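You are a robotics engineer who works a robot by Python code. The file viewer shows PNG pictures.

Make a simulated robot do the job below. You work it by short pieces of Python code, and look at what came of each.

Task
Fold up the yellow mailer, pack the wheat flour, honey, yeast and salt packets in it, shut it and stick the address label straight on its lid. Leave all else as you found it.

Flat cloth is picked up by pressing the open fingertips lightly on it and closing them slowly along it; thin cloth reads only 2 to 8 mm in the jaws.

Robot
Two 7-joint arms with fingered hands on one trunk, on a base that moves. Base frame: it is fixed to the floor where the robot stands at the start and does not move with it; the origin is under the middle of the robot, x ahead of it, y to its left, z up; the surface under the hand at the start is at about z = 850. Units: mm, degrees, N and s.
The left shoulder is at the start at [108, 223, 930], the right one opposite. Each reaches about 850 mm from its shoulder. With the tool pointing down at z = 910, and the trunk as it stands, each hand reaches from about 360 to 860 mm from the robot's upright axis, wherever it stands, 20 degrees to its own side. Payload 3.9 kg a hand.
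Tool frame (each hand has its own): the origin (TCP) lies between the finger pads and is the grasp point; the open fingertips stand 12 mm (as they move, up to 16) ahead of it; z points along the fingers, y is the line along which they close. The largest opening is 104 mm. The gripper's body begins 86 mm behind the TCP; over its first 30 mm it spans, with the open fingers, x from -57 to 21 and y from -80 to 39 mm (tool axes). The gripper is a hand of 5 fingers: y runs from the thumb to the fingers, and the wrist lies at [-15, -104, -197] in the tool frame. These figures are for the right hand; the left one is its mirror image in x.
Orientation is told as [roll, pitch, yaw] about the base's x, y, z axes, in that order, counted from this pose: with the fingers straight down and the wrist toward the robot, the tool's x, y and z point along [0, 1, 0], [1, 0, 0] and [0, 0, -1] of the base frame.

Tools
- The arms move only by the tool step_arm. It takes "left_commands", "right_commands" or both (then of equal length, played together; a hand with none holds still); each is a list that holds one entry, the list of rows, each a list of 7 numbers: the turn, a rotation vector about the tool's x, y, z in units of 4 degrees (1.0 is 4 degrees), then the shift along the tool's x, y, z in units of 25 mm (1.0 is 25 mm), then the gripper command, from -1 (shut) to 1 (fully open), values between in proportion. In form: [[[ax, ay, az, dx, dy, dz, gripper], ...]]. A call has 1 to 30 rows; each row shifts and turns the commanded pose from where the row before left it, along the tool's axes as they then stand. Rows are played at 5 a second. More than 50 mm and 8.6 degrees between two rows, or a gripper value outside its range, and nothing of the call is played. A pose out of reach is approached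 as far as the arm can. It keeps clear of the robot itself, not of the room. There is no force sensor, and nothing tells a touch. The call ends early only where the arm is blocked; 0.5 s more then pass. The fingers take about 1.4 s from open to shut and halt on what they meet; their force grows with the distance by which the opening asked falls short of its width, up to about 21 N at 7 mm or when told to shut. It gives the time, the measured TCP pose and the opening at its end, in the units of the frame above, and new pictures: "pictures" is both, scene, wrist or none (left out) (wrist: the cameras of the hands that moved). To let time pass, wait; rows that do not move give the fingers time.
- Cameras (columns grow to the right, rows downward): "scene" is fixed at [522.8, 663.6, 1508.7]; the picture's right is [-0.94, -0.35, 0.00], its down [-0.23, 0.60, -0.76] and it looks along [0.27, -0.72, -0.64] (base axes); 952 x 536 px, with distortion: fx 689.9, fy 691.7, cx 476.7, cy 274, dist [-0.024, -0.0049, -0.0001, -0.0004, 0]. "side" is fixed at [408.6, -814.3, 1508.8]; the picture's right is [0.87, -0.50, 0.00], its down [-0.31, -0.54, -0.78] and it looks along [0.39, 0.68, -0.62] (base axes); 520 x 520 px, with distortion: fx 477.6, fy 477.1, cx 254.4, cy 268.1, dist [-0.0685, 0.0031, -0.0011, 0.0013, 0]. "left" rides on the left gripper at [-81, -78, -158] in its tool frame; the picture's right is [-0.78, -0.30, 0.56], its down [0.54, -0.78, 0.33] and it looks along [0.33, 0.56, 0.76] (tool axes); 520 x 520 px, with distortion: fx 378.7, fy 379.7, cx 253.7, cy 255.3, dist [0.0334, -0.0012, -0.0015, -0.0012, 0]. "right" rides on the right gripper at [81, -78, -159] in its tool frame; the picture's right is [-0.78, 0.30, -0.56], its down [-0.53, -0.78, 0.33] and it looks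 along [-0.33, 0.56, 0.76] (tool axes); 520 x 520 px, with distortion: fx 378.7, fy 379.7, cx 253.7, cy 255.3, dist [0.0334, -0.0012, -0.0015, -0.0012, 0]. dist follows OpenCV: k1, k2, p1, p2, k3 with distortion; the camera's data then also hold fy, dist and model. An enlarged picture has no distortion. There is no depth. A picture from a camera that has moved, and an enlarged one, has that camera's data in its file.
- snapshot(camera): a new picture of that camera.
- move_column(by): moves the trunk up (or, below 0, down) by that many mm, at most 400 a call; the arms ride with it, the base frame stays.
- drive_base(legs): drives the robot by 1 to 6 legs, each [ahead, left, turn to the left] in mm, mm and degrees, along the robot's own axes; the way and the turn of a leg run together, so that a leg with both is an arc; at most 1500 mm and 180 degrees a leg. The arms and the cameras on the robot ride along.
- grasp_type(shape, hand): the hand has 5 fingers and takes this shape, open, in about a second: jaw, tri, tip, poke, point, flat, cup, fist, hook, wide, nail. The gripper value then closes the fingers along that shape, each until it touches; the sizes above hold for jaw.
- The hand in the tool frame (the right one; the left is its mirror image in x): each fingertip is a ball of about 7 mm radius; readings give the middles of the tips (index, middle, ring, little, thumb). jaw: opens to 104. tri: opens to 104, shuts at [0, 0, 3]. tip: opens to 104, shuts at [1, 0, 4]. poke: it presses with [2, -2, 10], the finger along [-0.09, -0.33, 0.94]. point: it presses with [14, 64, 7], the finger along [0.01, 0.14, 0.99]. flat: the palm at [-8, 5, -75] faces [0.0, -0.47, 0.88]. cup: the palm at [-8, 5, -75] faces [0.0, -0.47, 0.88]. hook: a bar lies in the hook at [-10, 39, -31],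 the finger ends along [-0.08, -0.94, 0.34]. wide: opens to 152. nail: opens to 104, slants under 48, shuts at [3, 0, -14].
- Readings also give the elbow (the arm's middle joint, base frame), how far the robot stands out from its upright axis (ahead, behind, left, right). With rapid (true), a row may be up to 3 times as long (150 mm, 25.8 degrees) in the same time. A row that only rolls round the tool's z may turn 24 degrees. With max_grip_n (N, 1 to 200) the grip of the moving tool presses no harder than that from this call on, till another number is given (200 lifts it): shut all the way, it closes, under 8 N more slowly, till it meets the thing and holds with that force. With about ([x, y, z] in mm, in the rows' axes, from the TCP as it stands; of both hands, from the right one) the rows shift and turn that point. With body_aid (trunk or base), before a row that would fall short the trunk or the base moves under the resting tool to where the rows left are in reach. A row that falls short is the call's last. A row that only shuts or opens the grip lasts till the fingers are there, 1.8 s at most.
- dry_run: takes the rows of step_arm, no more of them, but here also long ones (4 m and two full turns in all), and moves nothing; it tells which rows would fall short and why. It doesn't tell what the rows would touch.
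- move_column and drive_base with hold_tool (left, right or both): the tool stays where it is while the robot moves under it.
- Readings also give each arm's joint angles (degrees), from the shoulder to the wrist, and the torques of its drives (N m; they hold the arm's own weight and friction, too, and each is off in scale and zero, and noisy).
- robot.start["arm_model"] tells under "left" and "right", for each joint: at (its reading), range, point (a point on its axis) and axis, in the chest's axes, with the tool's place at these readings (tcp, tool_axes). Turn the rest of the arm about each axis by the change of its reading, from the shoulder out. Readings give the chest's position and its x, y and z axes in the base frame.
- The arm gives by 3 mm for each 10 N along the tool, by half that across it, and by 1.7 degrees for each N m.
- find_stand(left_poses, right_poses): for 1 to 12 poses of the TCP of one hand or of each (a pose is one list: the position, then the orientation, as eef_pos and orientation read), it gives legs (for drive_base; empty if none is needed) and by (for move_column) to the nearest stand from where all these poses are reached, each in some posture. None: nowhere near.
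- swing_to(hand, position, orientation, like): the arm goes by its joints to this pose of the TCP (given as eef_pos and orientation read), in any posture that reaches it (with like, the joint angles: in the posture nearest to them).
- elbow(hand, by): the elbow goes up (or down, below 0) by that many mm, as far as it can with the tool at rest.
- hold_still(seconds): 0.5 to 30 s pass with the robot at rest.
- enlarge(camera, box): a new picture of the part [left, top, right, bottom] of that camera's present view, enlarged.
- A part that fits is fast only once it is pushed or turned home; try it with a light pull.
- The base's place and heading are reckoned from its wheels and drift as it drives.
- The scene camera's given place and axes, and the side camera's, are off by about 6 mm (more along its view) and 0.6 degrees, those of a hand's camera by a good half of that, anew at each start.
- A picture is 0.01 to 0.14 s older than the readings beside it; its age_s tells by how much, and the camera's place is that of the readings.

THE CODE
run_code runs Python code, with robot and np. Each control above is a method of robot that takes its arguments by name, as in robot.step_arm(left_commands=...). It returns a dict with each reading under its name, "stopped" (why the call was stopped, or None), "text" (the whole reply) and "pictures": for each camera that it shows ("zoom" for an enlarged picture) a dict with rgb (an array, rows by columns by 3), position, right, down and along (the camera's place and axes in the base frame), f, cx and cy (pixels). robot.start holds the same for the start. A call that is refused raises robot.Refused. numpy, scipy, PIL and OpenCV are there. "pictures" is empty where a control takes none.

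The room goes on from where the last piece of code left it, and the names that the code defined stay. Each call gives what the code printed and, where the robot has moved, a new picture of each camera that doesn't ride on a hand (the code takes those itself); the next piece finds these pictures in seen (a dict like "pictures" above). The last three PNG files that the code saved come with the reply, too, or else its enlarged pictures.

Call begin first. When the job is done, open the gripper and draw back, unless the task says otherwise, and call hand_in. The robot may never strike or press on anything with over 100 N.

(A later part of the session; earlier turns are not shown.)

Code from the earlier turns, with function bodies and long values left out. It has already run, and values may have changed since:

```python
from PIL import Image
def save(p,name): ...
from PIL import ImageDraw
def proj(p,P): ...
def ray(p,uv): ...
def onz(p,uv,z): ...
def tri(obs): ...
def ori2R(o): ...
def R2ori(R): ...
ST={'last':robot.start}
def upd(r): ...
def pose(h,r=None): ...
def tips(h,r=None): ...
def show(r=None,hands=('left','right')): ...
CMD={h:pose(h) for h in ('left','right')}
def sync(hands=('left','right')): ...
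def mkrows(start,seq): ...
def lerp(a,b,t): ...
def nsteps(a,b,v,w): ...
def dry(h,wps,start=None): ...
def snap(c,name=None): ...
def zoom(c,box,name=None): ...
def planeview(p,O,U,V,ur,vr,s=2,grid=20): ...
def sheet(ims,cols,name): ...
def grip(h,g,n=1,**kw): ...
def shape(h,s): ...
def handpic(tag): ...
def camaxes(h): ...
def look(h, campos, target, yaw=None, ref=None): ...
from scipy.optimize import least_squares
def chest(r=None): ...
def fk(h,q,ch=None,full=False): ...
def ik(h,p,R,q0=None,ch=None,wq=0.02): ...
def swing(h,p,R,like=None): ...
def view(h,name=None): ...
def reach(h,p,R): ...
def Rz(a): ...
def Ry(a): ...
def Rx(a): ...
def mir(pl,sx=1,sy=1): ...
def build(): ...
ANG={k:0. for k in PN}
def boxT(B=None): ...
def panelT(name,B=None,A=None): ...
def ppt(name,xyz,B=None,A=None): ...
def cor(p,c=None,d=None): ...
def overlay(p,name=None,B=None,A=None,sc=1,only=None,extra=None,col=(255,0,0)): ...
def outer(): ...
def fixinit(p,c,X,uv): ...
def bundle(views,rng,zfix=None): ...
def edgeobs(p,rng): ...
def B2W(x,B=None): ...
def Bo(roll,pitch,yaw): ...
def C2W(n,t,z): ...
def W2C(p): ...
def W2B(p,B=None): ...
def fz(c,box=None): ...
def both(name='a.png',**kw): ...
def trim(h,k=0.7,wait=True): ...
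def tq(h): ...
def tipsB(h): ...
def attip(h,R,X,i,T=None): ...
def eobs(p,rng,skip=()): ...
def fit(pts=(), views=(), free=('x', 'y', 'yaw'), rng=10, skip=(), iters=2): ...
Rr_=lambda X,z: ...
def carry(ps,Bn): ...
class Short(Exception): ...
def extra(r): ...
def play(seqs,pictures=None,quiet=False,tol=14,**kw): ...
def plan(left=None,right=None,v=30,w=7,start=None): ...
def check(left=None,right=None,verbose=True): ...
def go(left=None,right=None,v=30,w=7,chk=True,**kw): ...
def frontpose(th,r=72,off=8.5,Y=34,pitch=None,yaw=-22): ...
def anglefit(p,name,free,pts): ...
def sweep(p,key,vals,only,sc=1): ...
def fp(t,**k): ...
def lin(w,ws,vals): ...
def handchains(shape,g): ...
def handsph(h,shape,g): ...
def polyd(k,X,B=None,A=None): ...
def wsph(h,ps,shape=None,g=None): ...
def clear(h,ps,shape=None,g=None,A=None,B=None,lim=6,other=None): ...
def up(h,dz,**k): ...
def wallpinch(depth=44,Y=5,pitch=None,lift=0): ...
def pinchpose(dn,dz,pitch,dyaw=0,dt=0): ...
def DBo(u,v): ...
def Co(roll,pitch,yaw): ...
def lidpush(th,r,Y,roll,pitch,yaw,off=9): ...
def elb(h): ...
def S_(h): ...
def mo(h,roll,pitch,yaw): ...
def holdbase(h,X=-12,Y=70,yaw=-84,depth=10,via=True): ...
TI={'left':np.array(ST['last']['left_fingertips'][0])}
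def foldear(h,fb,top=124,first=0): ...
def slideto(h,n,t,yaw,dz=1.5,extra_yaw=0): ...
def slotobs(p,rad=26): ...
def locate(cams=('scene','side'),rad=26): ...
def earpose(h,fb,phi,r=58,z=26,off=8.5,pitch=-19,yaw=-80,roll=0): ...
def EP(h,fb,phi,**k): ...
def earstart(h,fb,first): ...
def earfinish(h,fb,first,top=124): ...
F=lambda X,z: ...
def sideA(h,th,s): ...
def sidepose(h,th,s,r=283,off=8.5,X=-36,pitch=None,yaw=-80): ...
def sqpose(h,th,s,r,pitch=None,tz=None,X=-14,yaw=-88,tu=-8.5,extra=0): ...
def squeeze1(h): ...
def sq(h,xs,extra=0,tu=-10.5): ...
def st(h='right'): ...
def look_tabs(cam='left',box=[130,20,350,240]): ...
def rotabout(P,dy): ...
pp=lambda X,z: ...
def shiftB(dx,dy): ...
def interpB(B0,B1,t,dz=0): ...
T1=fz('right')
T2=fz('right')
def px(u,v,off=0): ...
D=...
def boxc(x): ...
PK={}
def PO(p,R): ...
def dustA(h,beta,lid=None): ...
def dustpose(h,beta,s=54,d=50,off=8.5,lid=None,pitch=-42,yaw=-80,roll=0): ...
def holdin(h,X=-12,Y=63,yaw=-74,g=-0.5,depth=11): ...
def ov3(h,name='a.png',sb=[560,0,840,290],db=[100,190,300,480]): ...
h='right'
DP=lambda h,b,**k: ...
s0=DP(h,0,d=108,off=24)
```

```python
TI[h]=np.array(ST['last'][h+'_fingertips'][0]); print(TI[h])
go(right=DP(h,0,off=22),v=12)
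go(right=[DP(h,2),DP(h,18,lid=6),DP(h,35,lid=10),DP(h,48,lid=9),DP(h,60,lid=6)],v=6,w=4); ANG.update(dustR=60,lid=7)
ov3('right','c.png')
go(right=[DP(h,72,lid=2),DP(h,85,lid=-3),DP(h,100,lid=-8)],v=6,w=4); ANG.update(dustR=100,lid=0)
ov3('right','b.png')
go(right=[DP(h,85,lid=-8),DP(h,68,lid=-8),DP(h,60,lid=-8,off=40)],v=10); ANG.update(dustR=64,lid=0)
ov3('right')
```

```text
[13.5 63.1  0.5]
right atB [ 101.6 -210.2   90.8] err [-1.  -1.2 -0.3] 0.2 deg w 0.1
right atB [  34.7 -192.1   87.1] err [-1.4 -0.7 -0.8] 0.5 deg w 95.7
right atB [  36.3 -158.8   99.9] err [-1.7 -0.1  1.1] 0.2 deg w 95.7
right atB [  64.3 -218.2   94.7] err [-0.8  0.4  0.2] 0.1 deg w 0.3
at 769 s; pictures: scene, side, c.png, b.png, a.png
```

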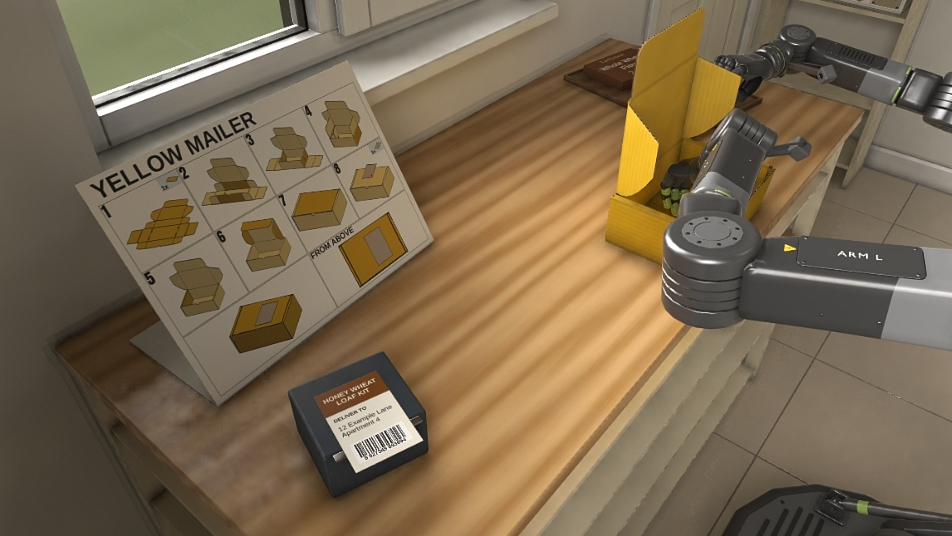

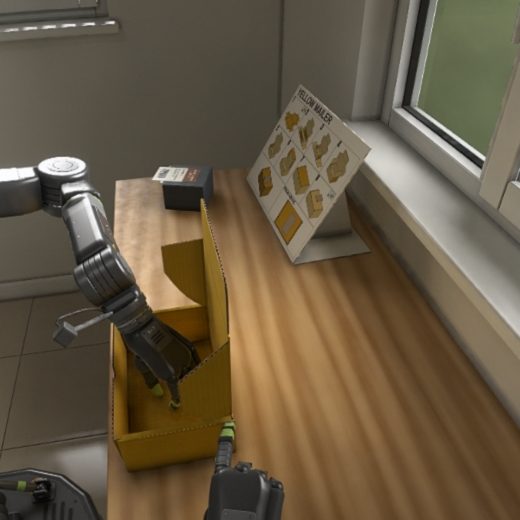

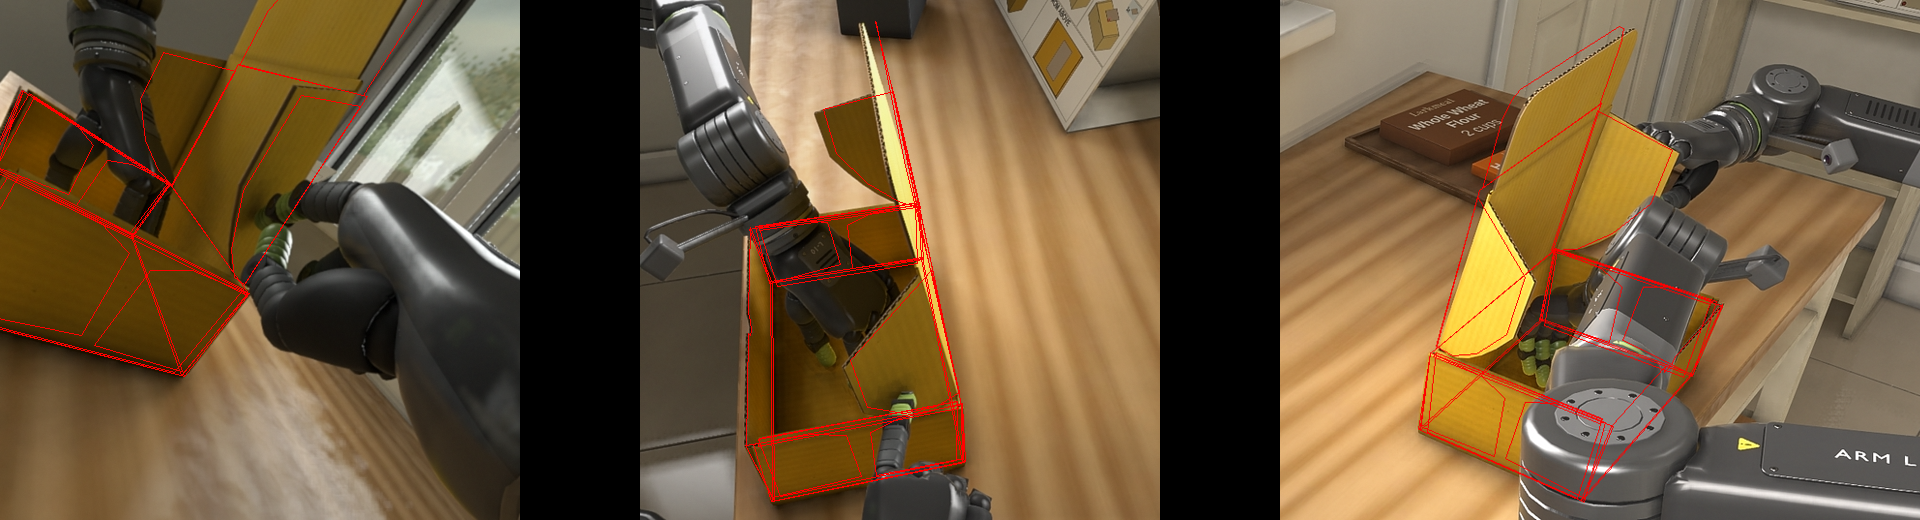

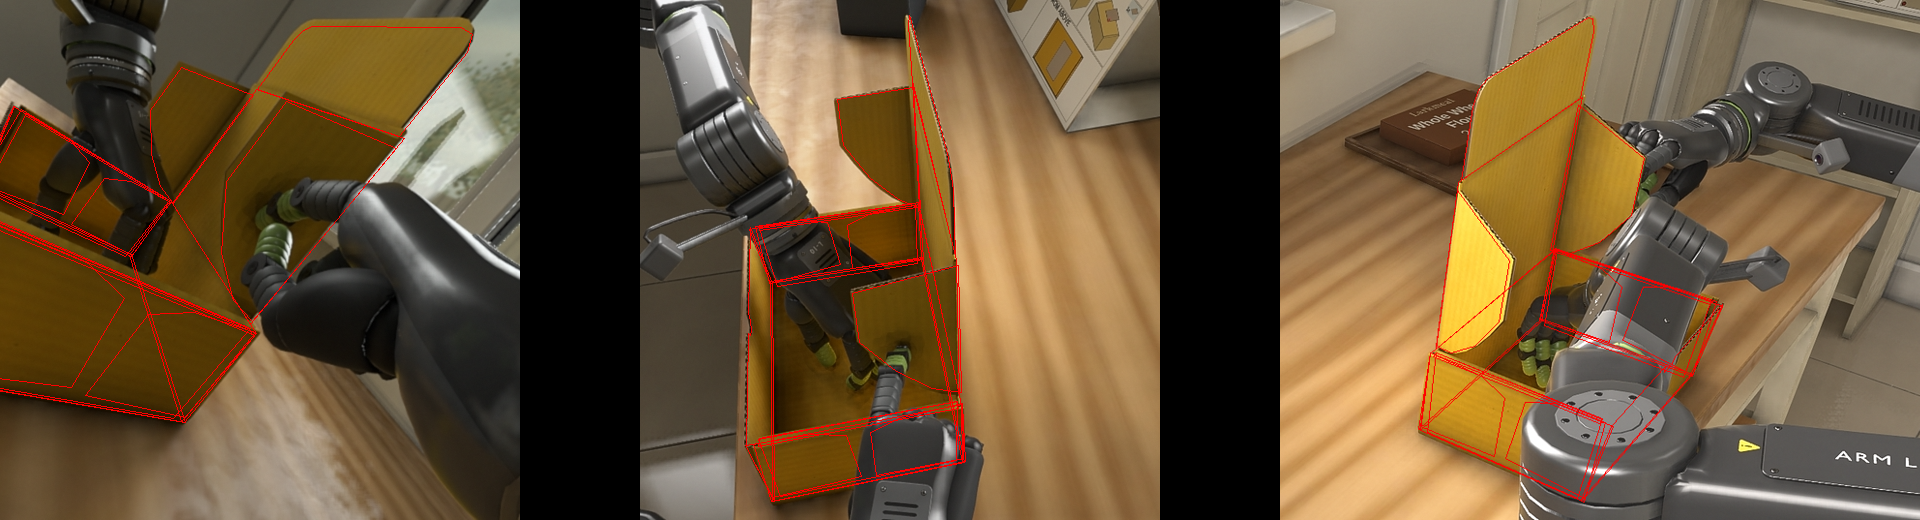

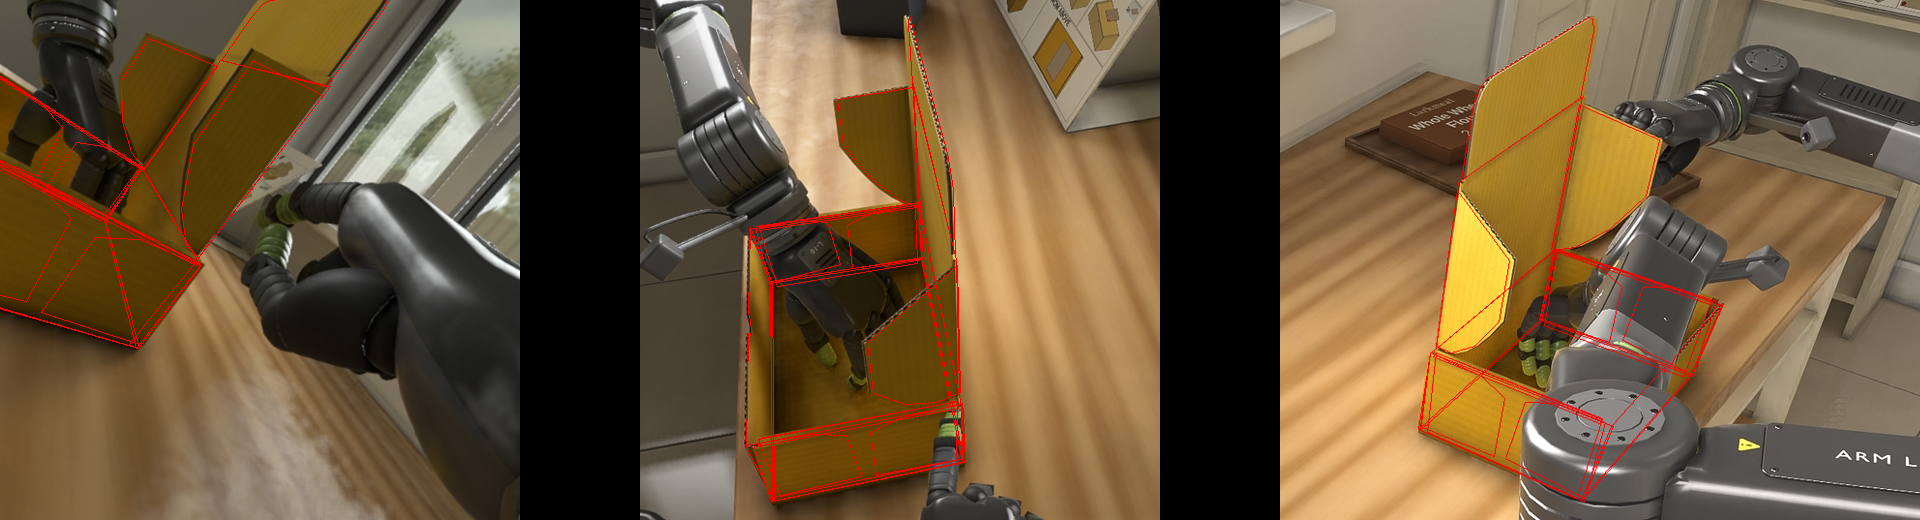

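```python
ANG.update(dustR=67)
def lidback(lid,off=8.5,Y=-80,x=316.2+12):
    A={**ANG,'lid':lid}; return attip('right',mo('right',0,-45,-50),ppt('tuck',(x,Y,-1.5+off),None,A),0,TI['right']),A
oth=wsph('left',pose('left'))
for lid,off in ((0,50),(0,8.5),(-15,8.5),(-28,8.5)):
    ps,A=lidback(lid,off); q,e,er=ik('right',*ps); print(lid,q.round(0),round(e,1),clear('right',ps,'point',1,A=A,other=oth,lim=10))
p1=attip('right',mo('right',0,-45,-65),B2W([50,-200,260]),0,TI['right'])
print(clear('right',p1,'point',1,other=oth,lim=10))
go(right=[attip('right',CMD['right'][1],B2W([70,-210,170]),0,TI['right']),p1,lidback(0,50)[0]]); trim('right')
go(right=[lidback(0,12)[0],lidback(-12)[0],lidback(-26)[0]],v=8); ANG['lid']=-26
ov3('right','b.png')
go(right=[lidback(-12)[0],lidback(0,45)[0]],v=12); ANG['lid']=-10
ov3('right')
```

```text
0 [ 61.  67. -48. 113. 105. -24. -22.] 0.0 []
0 [ 65.  60. -49. 104. 108. -28. -28.] 0.0 ['index3-lid(in) 9', 'index2-tuck(in) 7', 'index3-tuck(in) -1']
-15 [ 67.  54. -50.  93. 112. -31. -36.] 0.0 ['index3-lid(in) 10', 'index3-tuck(in) 0', 'thumb1-dustR(out) -1', 'thumb2-dustR(out) 0', 'thumb3-dustR(in) 6']
-28 [ 68.  48. -50.  84. 115. -34. -43.] 0.0 ['index3-lid(in) 10', 'index3-tuck(in) 1', 'thumb1-dustR(out) -4', 'thumb2-dustR(out) -9', 'thumb3-dustR(in) -1']
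[]
right atB [  13.5 -122.6  204.5] err [-1.7  0.5  1.4] 0.2 deg w 0.3
right atB [ 127.4 -126.5  199.1] err [-2.7 -3.3 10.5] 0.4 deg w 96.0
right atB [  19.4 -124.3  202.3] err [-0.8 -1.2 -0.8] 0.3 deg w 96.0
at 778 s; pictures: scene, side, b.png, a.png
```

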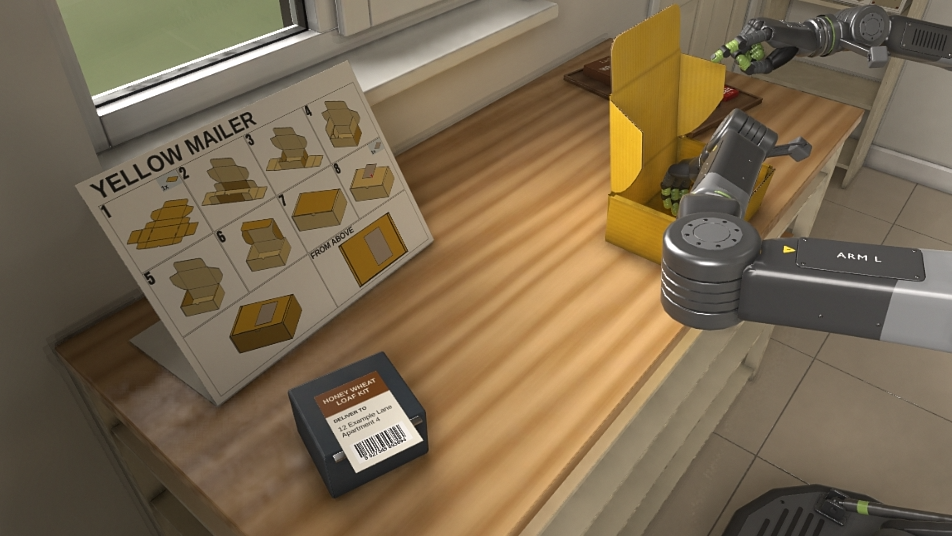

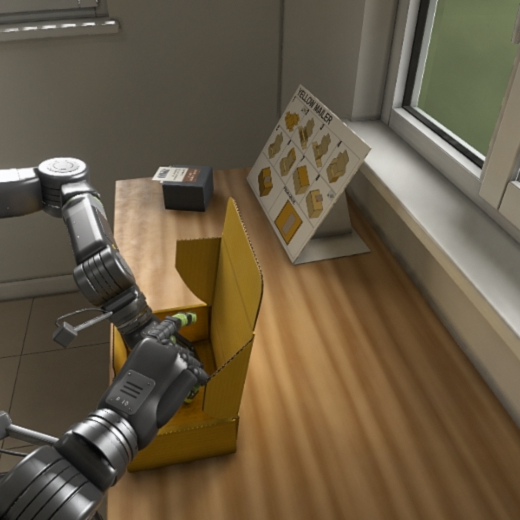

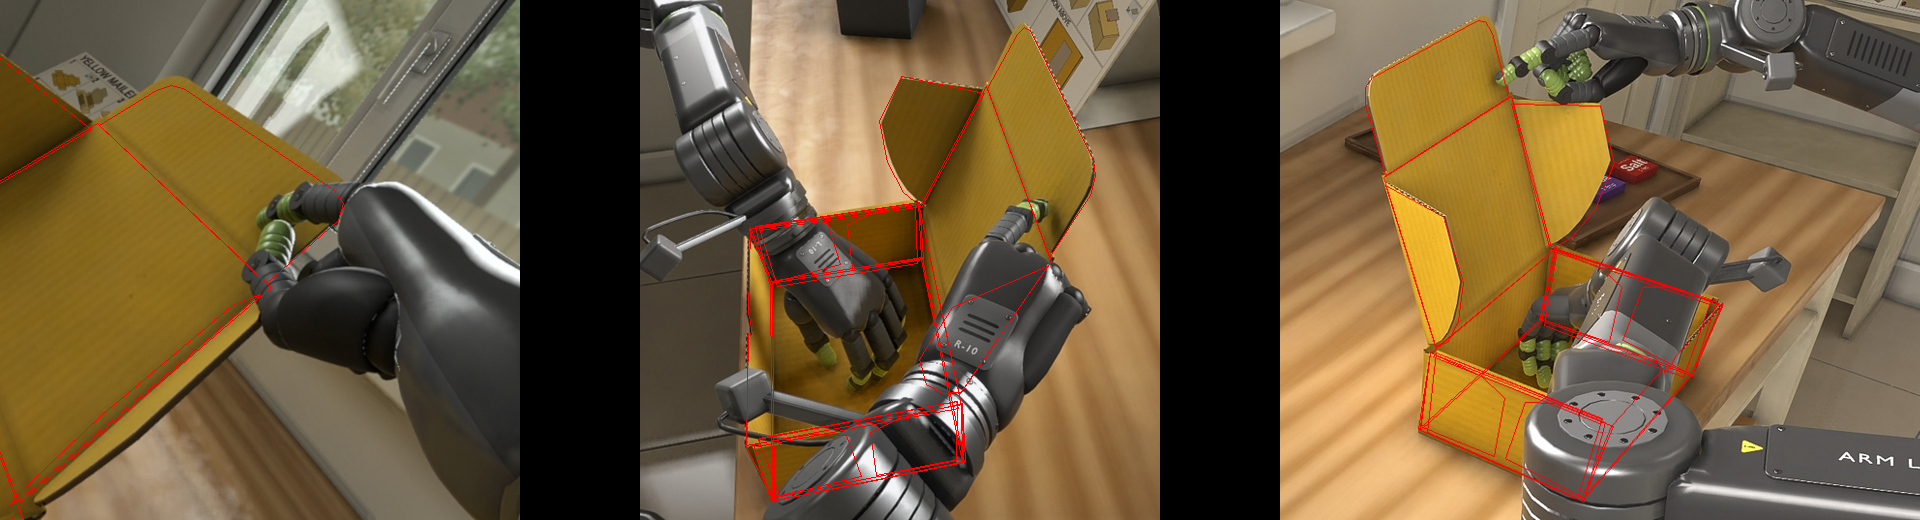

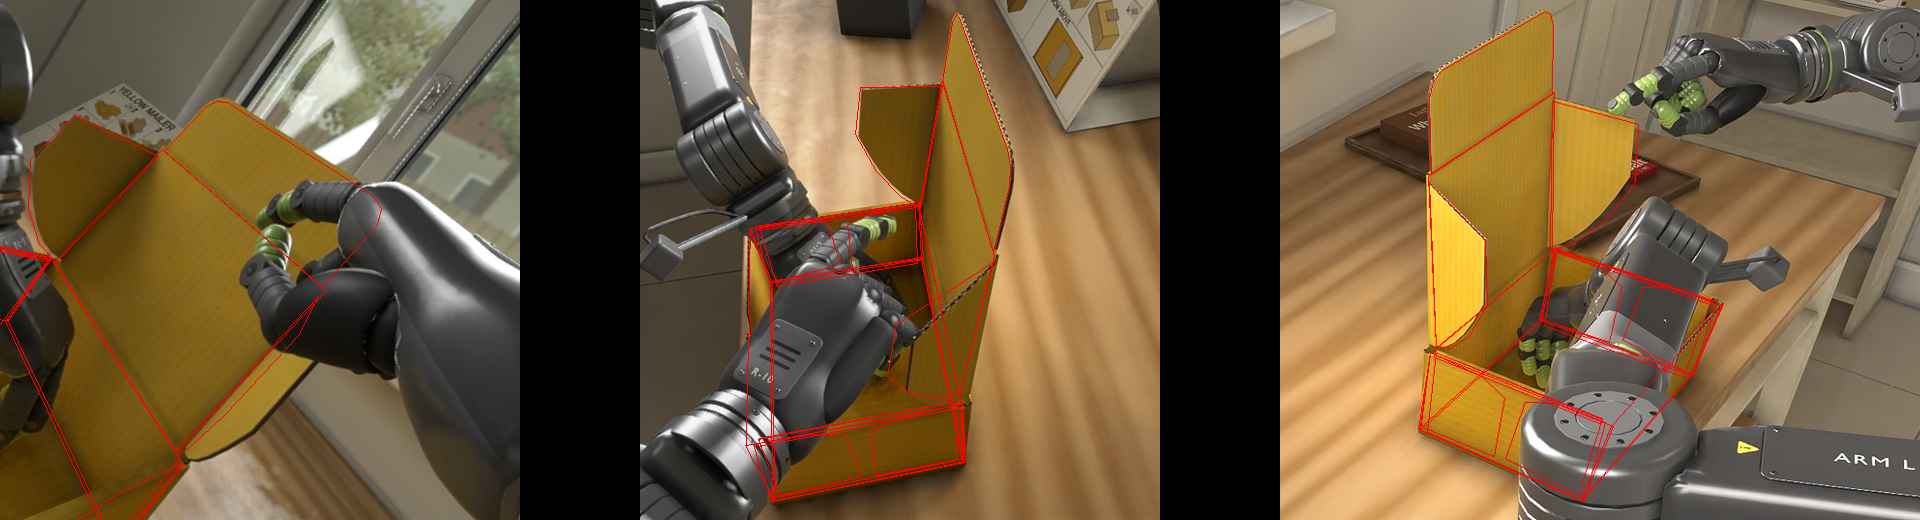

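```python
ANG.update(dustR=52,lid=-10)
go(right=[(CMD['right'][0]+boxT()[0]@[-50,-60,25],None),(C2W(500,-480,1060),Co(0,-10,20))])
shape('right','wide')
up('left',13,v=5); go(left=[(B2W([-15,-10,135]),None),(B2W([-110,40,190]),None),(C2W(440,150,1060),Co(0,-10,-40))])
r=ST['last']; print(r['right_fingertips'],r['right_width'])
for g in (0.8,0.65,0.5):
    r=grip('right',g); print(g,r['right_fingertips'],r['right_width'])
grip('right',0.55)
a=fz('scene',[700,0,952,142]); save(a,'a.png'); show()
```

```text
right atB [-112.8 -329.2  205.7] err [-0.8  0.8 -1. ] 0.5 deg w 96.0
left atB [-13.   -8.8  14.1] err [2.  1.2 1.3] 0.2 deg w 28.3
left atB [-174.4  299.9  204.1] err [-2.4 -0.1 -2.6] 0.3 deg w 28.9
[[5.8, 81.3, -13.8], [-10.6, 83.6, -13.0], [-26.9, 84.3, -16.6], [-45.2, 76.8, -36.8], [0.4, -83.6, -14.4]] 151.4
0.8 [[6.0, 74.8, -7.9], [-10.6, 74.9, -6.3], [-26.4, 75.9, -9.9], [-44.1, 71.7, -30.9], [0.2, -76.4, -7.3]] 137.5
0.65 [[6.5, 69.3, -4.1], [-11.2, 70.2, -2.8], [-26.1, 69.3, -5.4], [-42.9, 66.4, -26.2], [0.8, -69.6, -4.2]] 125.8
0.5 [[6.1, 64.5, 0.2], [-10.7, 63.9, 0.8], [-26.9, 64.9, -2.9], [-43.2, 62.7, -23.3], [0.3, -63.5, -1.4]] 115.2
t 794.1 stopped: None base [69.1, -131.3, -17.8] chest [65.2, -129.7, 1117.9]
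  left [462.7, 10.5, 1057.6] [0.1, -10.2, -57.4] w 28.9 jaw q [93.7, 93.0, -58.9, 137.3, 105.9, -62.8, 8.8] elb [268.3, 383.1, 1127.3]
  right [331.5, -609.5, 1059.1] [-0.2, -10.1, 2.3] w 117.2 wide q [63.2, 102.1, -38.0, 122.7, 101.6, -56.7, 6.8] elb [-97.4, -649.9, 1157.4]
at 794 s; pictures: scene, side, a.png
```

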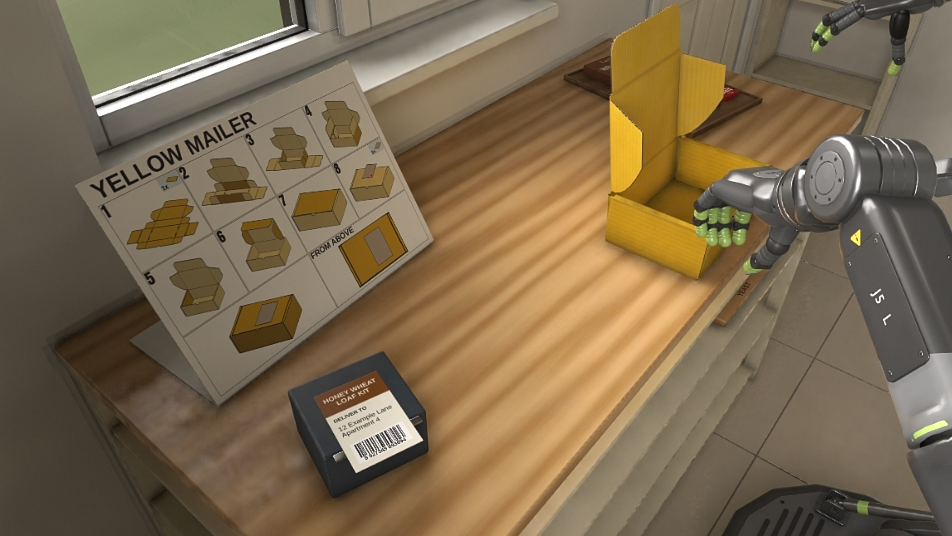

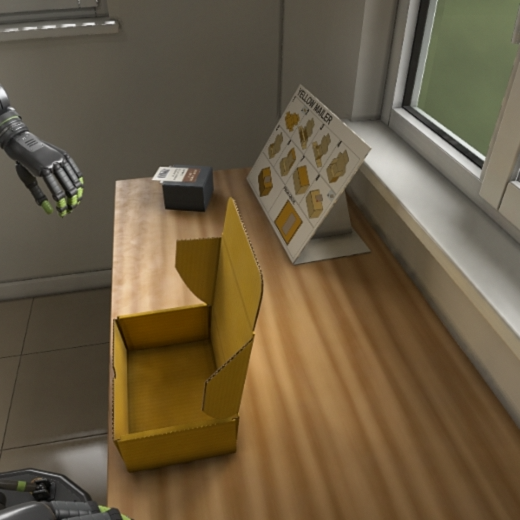

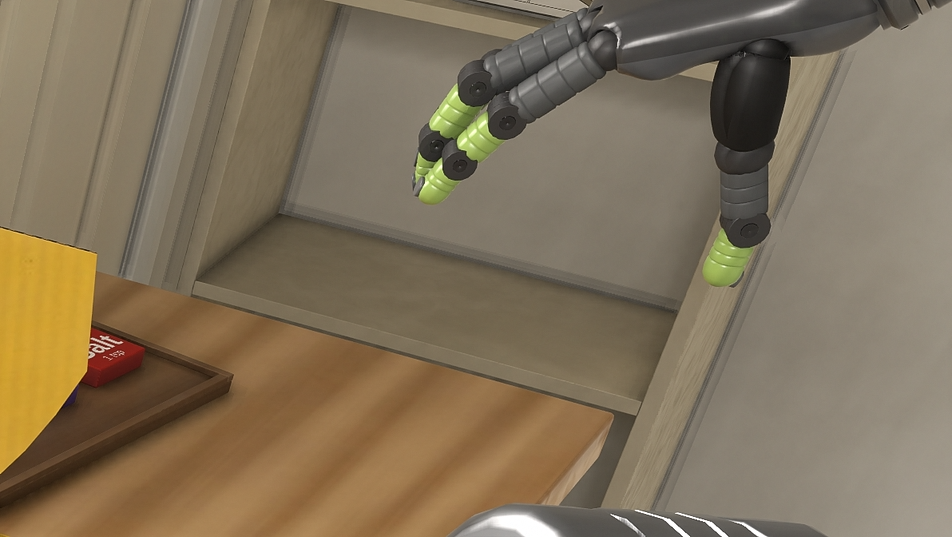

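```python
s=fz('scene')
for uv,z in (((845,187),0),((952,206),0),((870,178),0),((863,110),850.3),((608,38),850.3)):
    print(uv,W2C(onz(s,uv,z)))
print(W2C(np.array(ST['last']['right_elbow'])))
c,C=chest(); print(c,C)
P_,RR,J=fk('right',ST['last']['right_joint angles'],full=True); print(W2C(J))
for n,t in ((180,-330),(180,-380),(190,-300),(200,-330)):
    dc=C2W(n,t,0)-C2W(105.6,-104.3,0); ch=(c+dc,C); out=[]
    for p,R in ((C2W(986,-609,868),Co(0,0,-11)),(C2W(986,-609,950),Co(0,0,-11)),(C2W(756,-640,865),Co(0,0,-11)),(C2W(612,-150,875),Co(0,0,0)),(C2W(612,-150,1000),Co(0,0,0))):
        q,e,er=ik('right',p,R,q0=[60,30,-50,70,50,-50,20],ch=ch); out.append((q.round(0).tolist(),round(e,1)))
    print(n,t); [print('  ',o) for o in out]
```

```text
(845, 187) [  618.  -2021.7     0. ]
(952, 206) [  238.6 -2155.3     0. ]
(870, 178) [  556.6 -2162.8     0. ]
(863, 110) [ 499.4 -788.2  850.3]
(608, 38) [1135.4 -790.6  850.3]
[ 103.7 -648.9 1157.4]
[  65.2 -129.7 1117.9] [[ 1.   0.3  0.1]
 [-0.3  1.  -0. ]
 [-0.1  0.   1. ]]
[[ 138.3 -256.9 1114.5]
 [ 138.5 -326.4 1114.5]
 [ 121.2 -422.5 1125.4]
 [  99.4 -649.4 1157.8]
 [ 191.1 -626.4 1186.5]
 [ 370.9 -539.6 1235.5]
 [ 409.  -526.1 1198.3]]
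180 -330
   ([87.0, 7.0, -56.0, 7.0, 48.0, -44.0, 14.0], np.float64(19.7))
   ([94.0, 7.0, -51.0, 7.0, 43.0, -51.0, 12.0], np.float64(17.5))
   ([59.0, 50.0, -49.0, 97.0, 42.0, -78.0, 46.0], np.float64(0.0))
   ([79.0, -12.0, -83.0, 86.0, 36.0, -101.0, 89.0], np.float64(0.0))
   ([103.0, -12.0, -82.0, 85.0, 60.0, -100.0, 92.0], np.float64(0.0))
180 -380
   ([88.0, 3.0, -57.0, 7.0, 45.0, -45.0, 20.0], np.float64(18.7))
   ([94.0, 3.0, -49.0, 7.0, 38.0, -53.0, 17.0], np.float64(16.5))
   ([61.0, 45.0, -51.0, 98.0, 39.0, -83.0, 52.0], np.float64(0.0))
   ([80.0, -21.0, -84.0, 74.0, 36.0, -97.0, 88.0], np.float64(0.0))
   ([103.0, -21.0, -83.0, 72.0, 59.0, -97.0, 89.0], np.float64(0.0))
190 -300
   ([87.0, 10.0, -55.0, 7.0, 49.0, -45.0, 10.0], np.float64(16.1))
   ([94.0, 10.0, -45.0, 7.0, 40.0, -53.0, 9.0], np.float64(14.2))
   ([57.0, 55.0, -47.0, 98.0, 45.0, -76.0, 44.0], np.float64(0.0))
   ([80.0, -7.0, -84.0, 94.0, 38.0, -102.0, 92.0], np.float64(0.0))
   ([104.0, -6.0, -83.0, 93.0, 62.0, -100.0, 95.0], np.float64(0.0))
200 -330
   ([88.0, 8.0, -57.0, 7.0, 49.0, -47.0, 13.0], np.float64(9.6))
   ([95.0, 7.0, -48.0, 8.0, 41.0, -55.0, 11.0], np.float64(8.3))
   ([57.0, 53.0, -48.0, 102.0, 43.0, -79.0, 49.0], np.float64(0.0))
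   ([80.0, -12.0, -85.0, 89.0, 38.0, -102.0, 93.0], np.float64(0.0))
   ([105.0, -12.0, -84.0, 88.0, 62.0, -100.0, 96.0], np.float64(0.0))
at 794 s; pictures: none, as the robot has not moved
```

```python
r=upd(robot.drive_base(legs=[[60,-256,0],[0,0,20]])); sync(); show(); print(W2C(np.r_[r['robot x, y, heading'][:2],0]))
print(r['text'][-400:])
for p,R in ((C2W(986,-609,868),Co(0,0,-11)),(C2W(986,-609,950),Co(0,0,-11)),(C2W(756,-640,865),Co(0,0,-11)),(C2W(612,-150,875),Co(0,0,0)),(C2W(612,-150,1000),Co(0,0,0))):
    q,e,er=ik('right',p,R); print(q.round(0),round(e,1))
ov3('left')
```

```text
t 797.2 stopped: None base [50.5, -394.5, 2.3] chest [47.3, -395.2, 1118.9]
  left [374.8, -128.3, 1058.3] [0.2, -10.2, -37.6] w 28.9 jaw q [93.7, 93.1, -58.9, 137.3, 105.9, -62.8, 8.8] elb [64.8, 158.3, 1122.9]
  right [459.7, -755.3, 1058.8] [-0.2, -10.1, 22.1] w 117.2 wide q [63.2, 102.1, -38.0, 122.7, 101.6, -56.8, 6.8] elb [70.3, -940.1, 1159.2]
[ 167.4 -360.8    0. ]
102.1, -38.0, 122.7, 101.6, -56.8, 6.8]
right_joint torques: [4.82, 6.57, 4.81, -2.12, -0.18, 0.89, -0.05]
right_elbow: [70.3, -940.1, 1159.2]
trunk travel left (down, up): [-234.0, 157.0]
robot x, y, heading: [50.5, -394.5, 2.3]
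stands out: [473.0, 402.0, 619.0, 616.0]
chest position: [47.3, -395.2, 1118.9]
chest axes: [[0.9952, 0.0415, -0.089], [-0.0416, 0.9991, 0.0003], [0.0889, 0.0034, 0.996]]
[ 82.  41. -66.  38.  55. -58.  30.] 0.0
[ 90.  41. -67.  38.  55. -66.  28.] 0.0
[ 49.  82. -50. 112.  49. -69.  66.] 0.0
[  87.    5.  -89.   94.   47. -101.  104.] 0.0
[ 108.    5.  -91.   93.   68. -100.  104.] 0.0
at 797 s; pictures: scene, side, a.png
```

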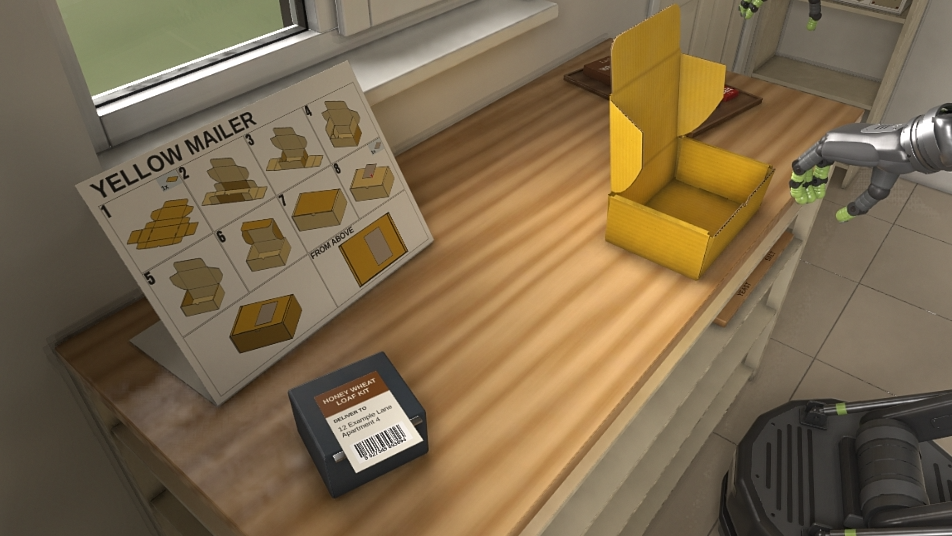

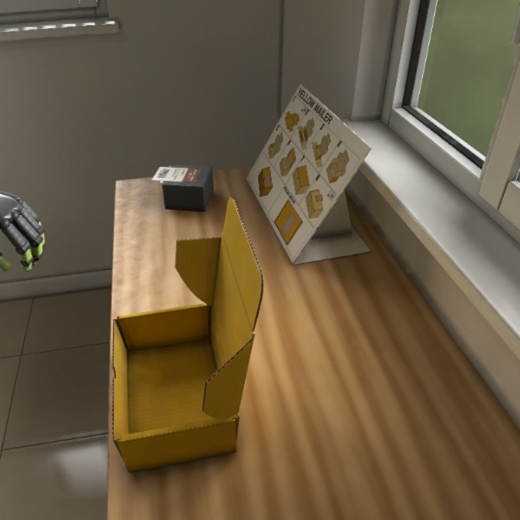

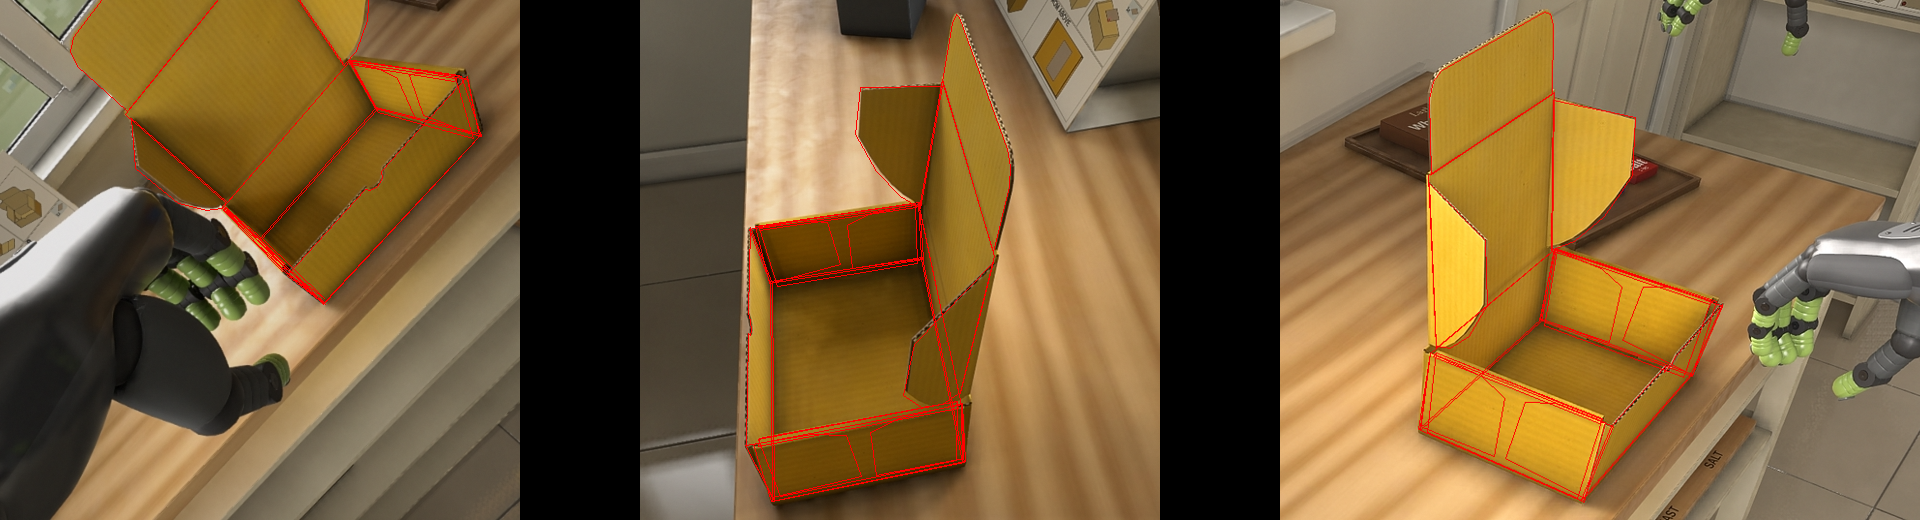

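```python
V=[]
for p,R in ((C2W(820,-560,1010),Co(0,-10,-11)),(C2W(880,-680,1000),Co(-10,-5,20)),(C2W(940,-600,975),Co(0,0,-11))):
    go(right=(p,R)); trim('right'); V.append(fz('right'))
def drawbox(p,x,zb=None,I=None,sc=1.25,col=(0,255,0)):
    I=I or Image.fromarray(p['rgb']).resize((int(520*sc),)*2,Image.BICUBIC); D=ImageDraw.Draw(I); X=boxc(x); uv=(proj(p,np.r_[X,X[:1]])+.5)*sc
    D.line([tuple(u) for u in uv],fill=col)
    if zb:
        Xb=X.copy(); Xb[:,2]=zb
        for a_,b_ in zip(X,Xb): D.line([tuple(u) for u in (proj(p,np.array([a_,b_]))+.5)*sc],fill=col)
    return I
ims=[]
for p in V:
    ims.append(Image.fromarray(p['rgb']).resize((936,936),Image.BICUBIC))
sheet(ims[:2],2,'a.png'); sheet([ims[2],drawbox(V[2],PK['flour'],854,sc=1.8)],2,'b.png')
```

```text
right atB [ 208.8 -409.3  156.5] err [ 0.8  0.7 -0.2] 0.3 deg w 117.2
right atB [ 268.5 -531.   148.8] err [ 0.5 -1.   2.1] 0.1 deg w 117.2
right atB [ 326.8 -450.8  122.5] err [-1.2 -0.8  0.8] 0.2 deg w 117.2
at 804 s; pictures: scene, side, a.png, b.png
```

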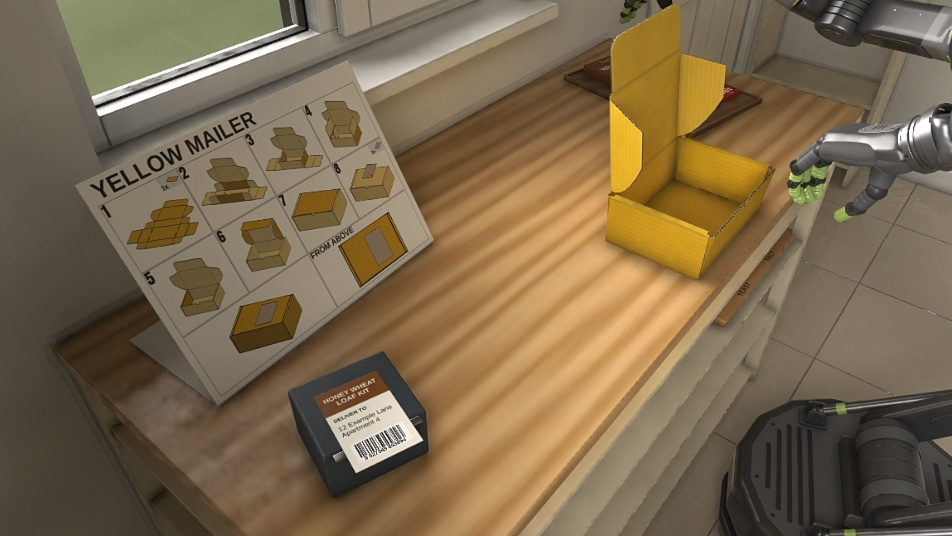

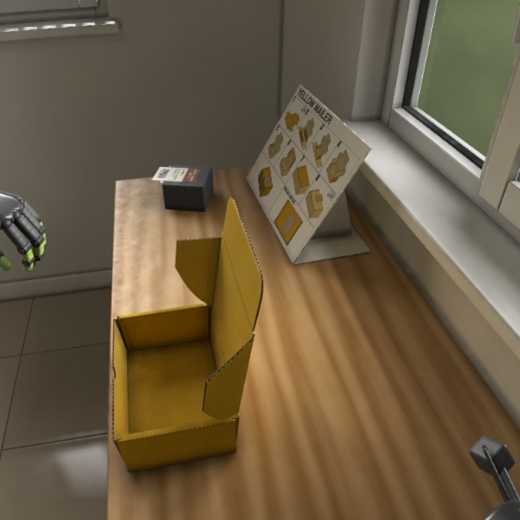

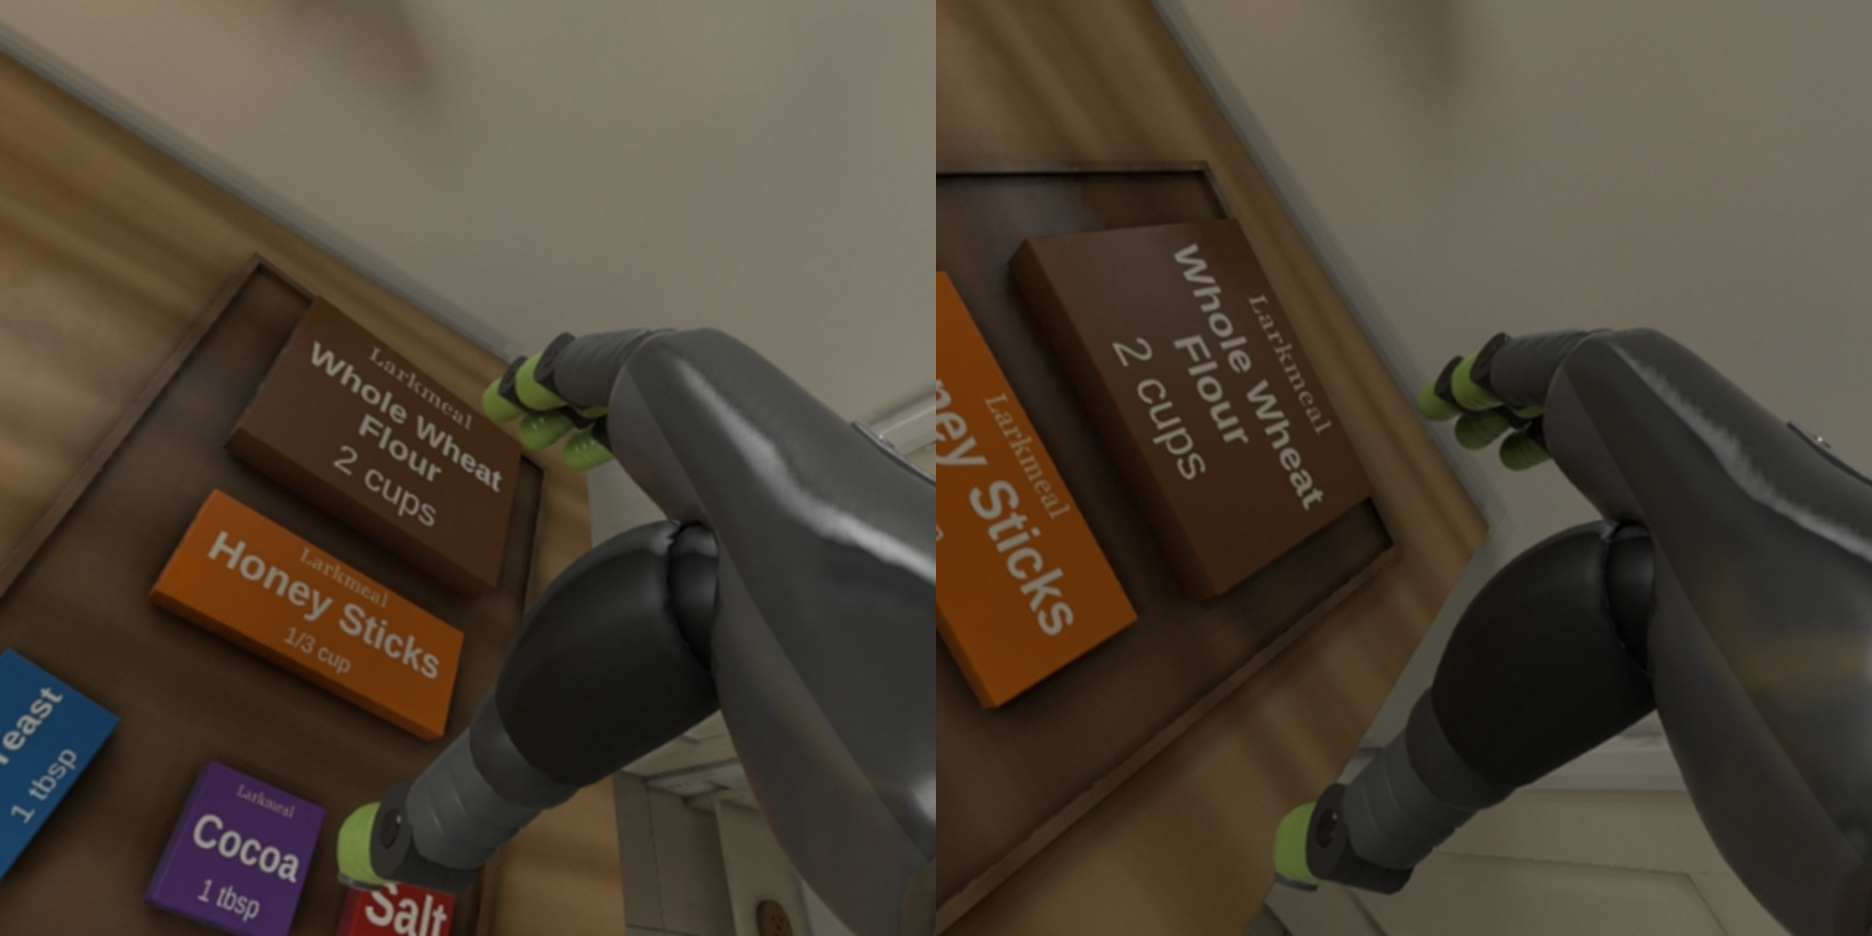

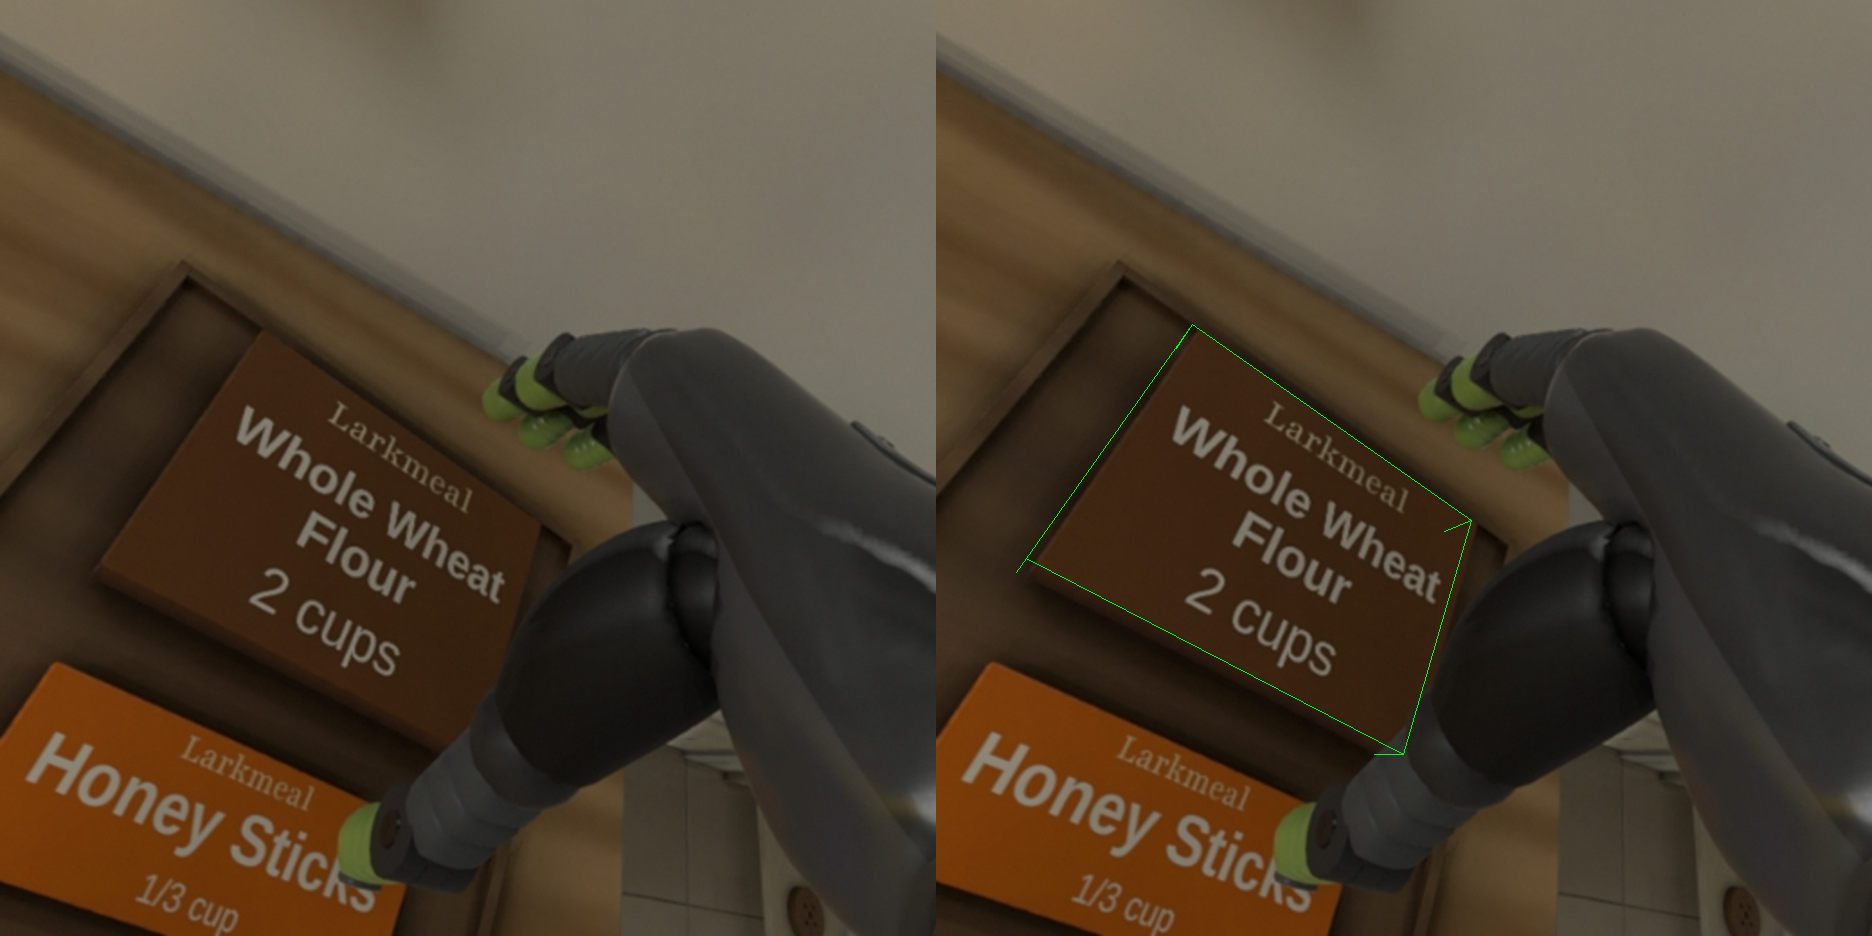

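```python
D2={'flour':[[(317,295),None,(496,586),(234,429)],[(1236,218),(1371,494),(1224,594),(1027,238)],[(263,329),(542,523),None,(103,563)]],
'honey':[[(215,488),(464,633),(441,736),(152,591)],[(944,271),(1138,618),(997,706),None],[(57,662),None,None,None]],
'yeast':[[(8,648),(119,718),None,None],[None]*4,[None]*4],
'cocoa':[[(214,762),(326,808),None,(153,897)],[None]*4,[None]*4],
'tray':[[(258,251),(545,467),None,None],[(1205,161),(1402,545),None,None],[(183,259),(580,541),None,None]]}
for k in D2:
    def f(x):
        X=boxc(x); r=[]
        for P_,uv,off,w in ((T1,D[k][0],0,.3),(T2,D[k][1],936,.3),(V[0],D2[k][0],0,1),(V[1],D2[k][1],936,1),(V[2],D2[k][2],0,1)):
            for i,u in enumerate(uv):
                if u: r.append(w*(proj(P_,X[i])[0]-px(*u,off)))
        return np.concatenate(r)
    s=least_squares(f,PK[k]); PK[k]=s.x; print(k,s.x.round(1),np.abs(s.fun).max().round(1))
X,res=tri([(V[0],px(224,446)),(V[1],px(1008,265,936)),(V[2],px(93,577))]); print(W2C(X),res)
print(W2C(boxc(PK['flour']))); print(W2C(boxc(PK['tray']))); print(W2C(boxc(PK['honey'])))
print(W2C(onz(V[2],px(0,72),850.3)),W2C(onz(V[2],px(480,350),850.3)))
```

```text
flour [ 983.7 -611.   880.6  -10.9  163.9  115.6] 2.4
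honey [ 868.6 -586.9  873.1  -10.9  148.    56. ] 1.7
yeast [ 786.  -481.5  873.1  -20.    44.3   57.5] 0.9
cocoa [ 771.  -570.6  872.1  -10.9   50.5   44.7] 1.7
tray [ 881.8 -588.2  865.3  -11.2  243.6  358.3] 1.6
[ 941.3 -520.4  861.8] [0.3 0.5 0.3]
[[1056.  -541.4  880.6]
 [1025.1 -702.4  880.6]
 [ 911.5 -680.6  880.6]
 [ 942.4 -519.7  880.6]]
[[1081.1 -503.5  865.3]
 [1033.9 -742.4  865.3]
 [ 682.4 -673.   865.3]
 [ 729.7 -434.   865.3]]
[[ 910.1 -519.5  873.1]
 [ 882.1 -664.8  873.1]
 [ 827.1 -654.2  873.1]
 [ 855.1 -508.9  873.1]]
[1137.  -411.5  850.3] [1135.2 -668.   850.3]
at 804 s; pictures: none, as the robot has not moved
```

```python
def pkpose(k,z,dx=4,dy=0,yaw=0,pitch=0):
    x=PK[k]; R=Co(0,pitch,x[3]+yaw); R0=Co(0,0,x[3]+yaw); return C2W(x[0],x[1],z)+R0[:,0]*dx+R0[:,1]*dy,R
grip('right',0.72)
go(right=pkpose('flour',905),v=15); trim('right'); go(right=pkpose('flour',893),v=5); trim('right')
a=fz('right'); I=drawbox(a,PK['flour'],857,sc=1.8); I=drawbox(a,PK['tray'],I=I,sc=1.8)
print(W2C(tips('right')))
I.save('a.png')
```

```text
right atB [ 373.2 -458.7   51.2] err [ 0.7 -1.6 -0.5] 0.2 deg w 130.6
right atB [ 371.4 -456.1   38.8] err [-1.1  1.  -0.9] 0.3 deg w 130.6
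[[1055.7 -613.9  897.1]
 [1052.7 -631.2  896. ]
 [1049.8 -647.4  900.1]
 [1042.1 -661.3  919. ]
 [ 912.1 -592.4  899. ]]
at 810 s; pictures: scene, side, a.png
```

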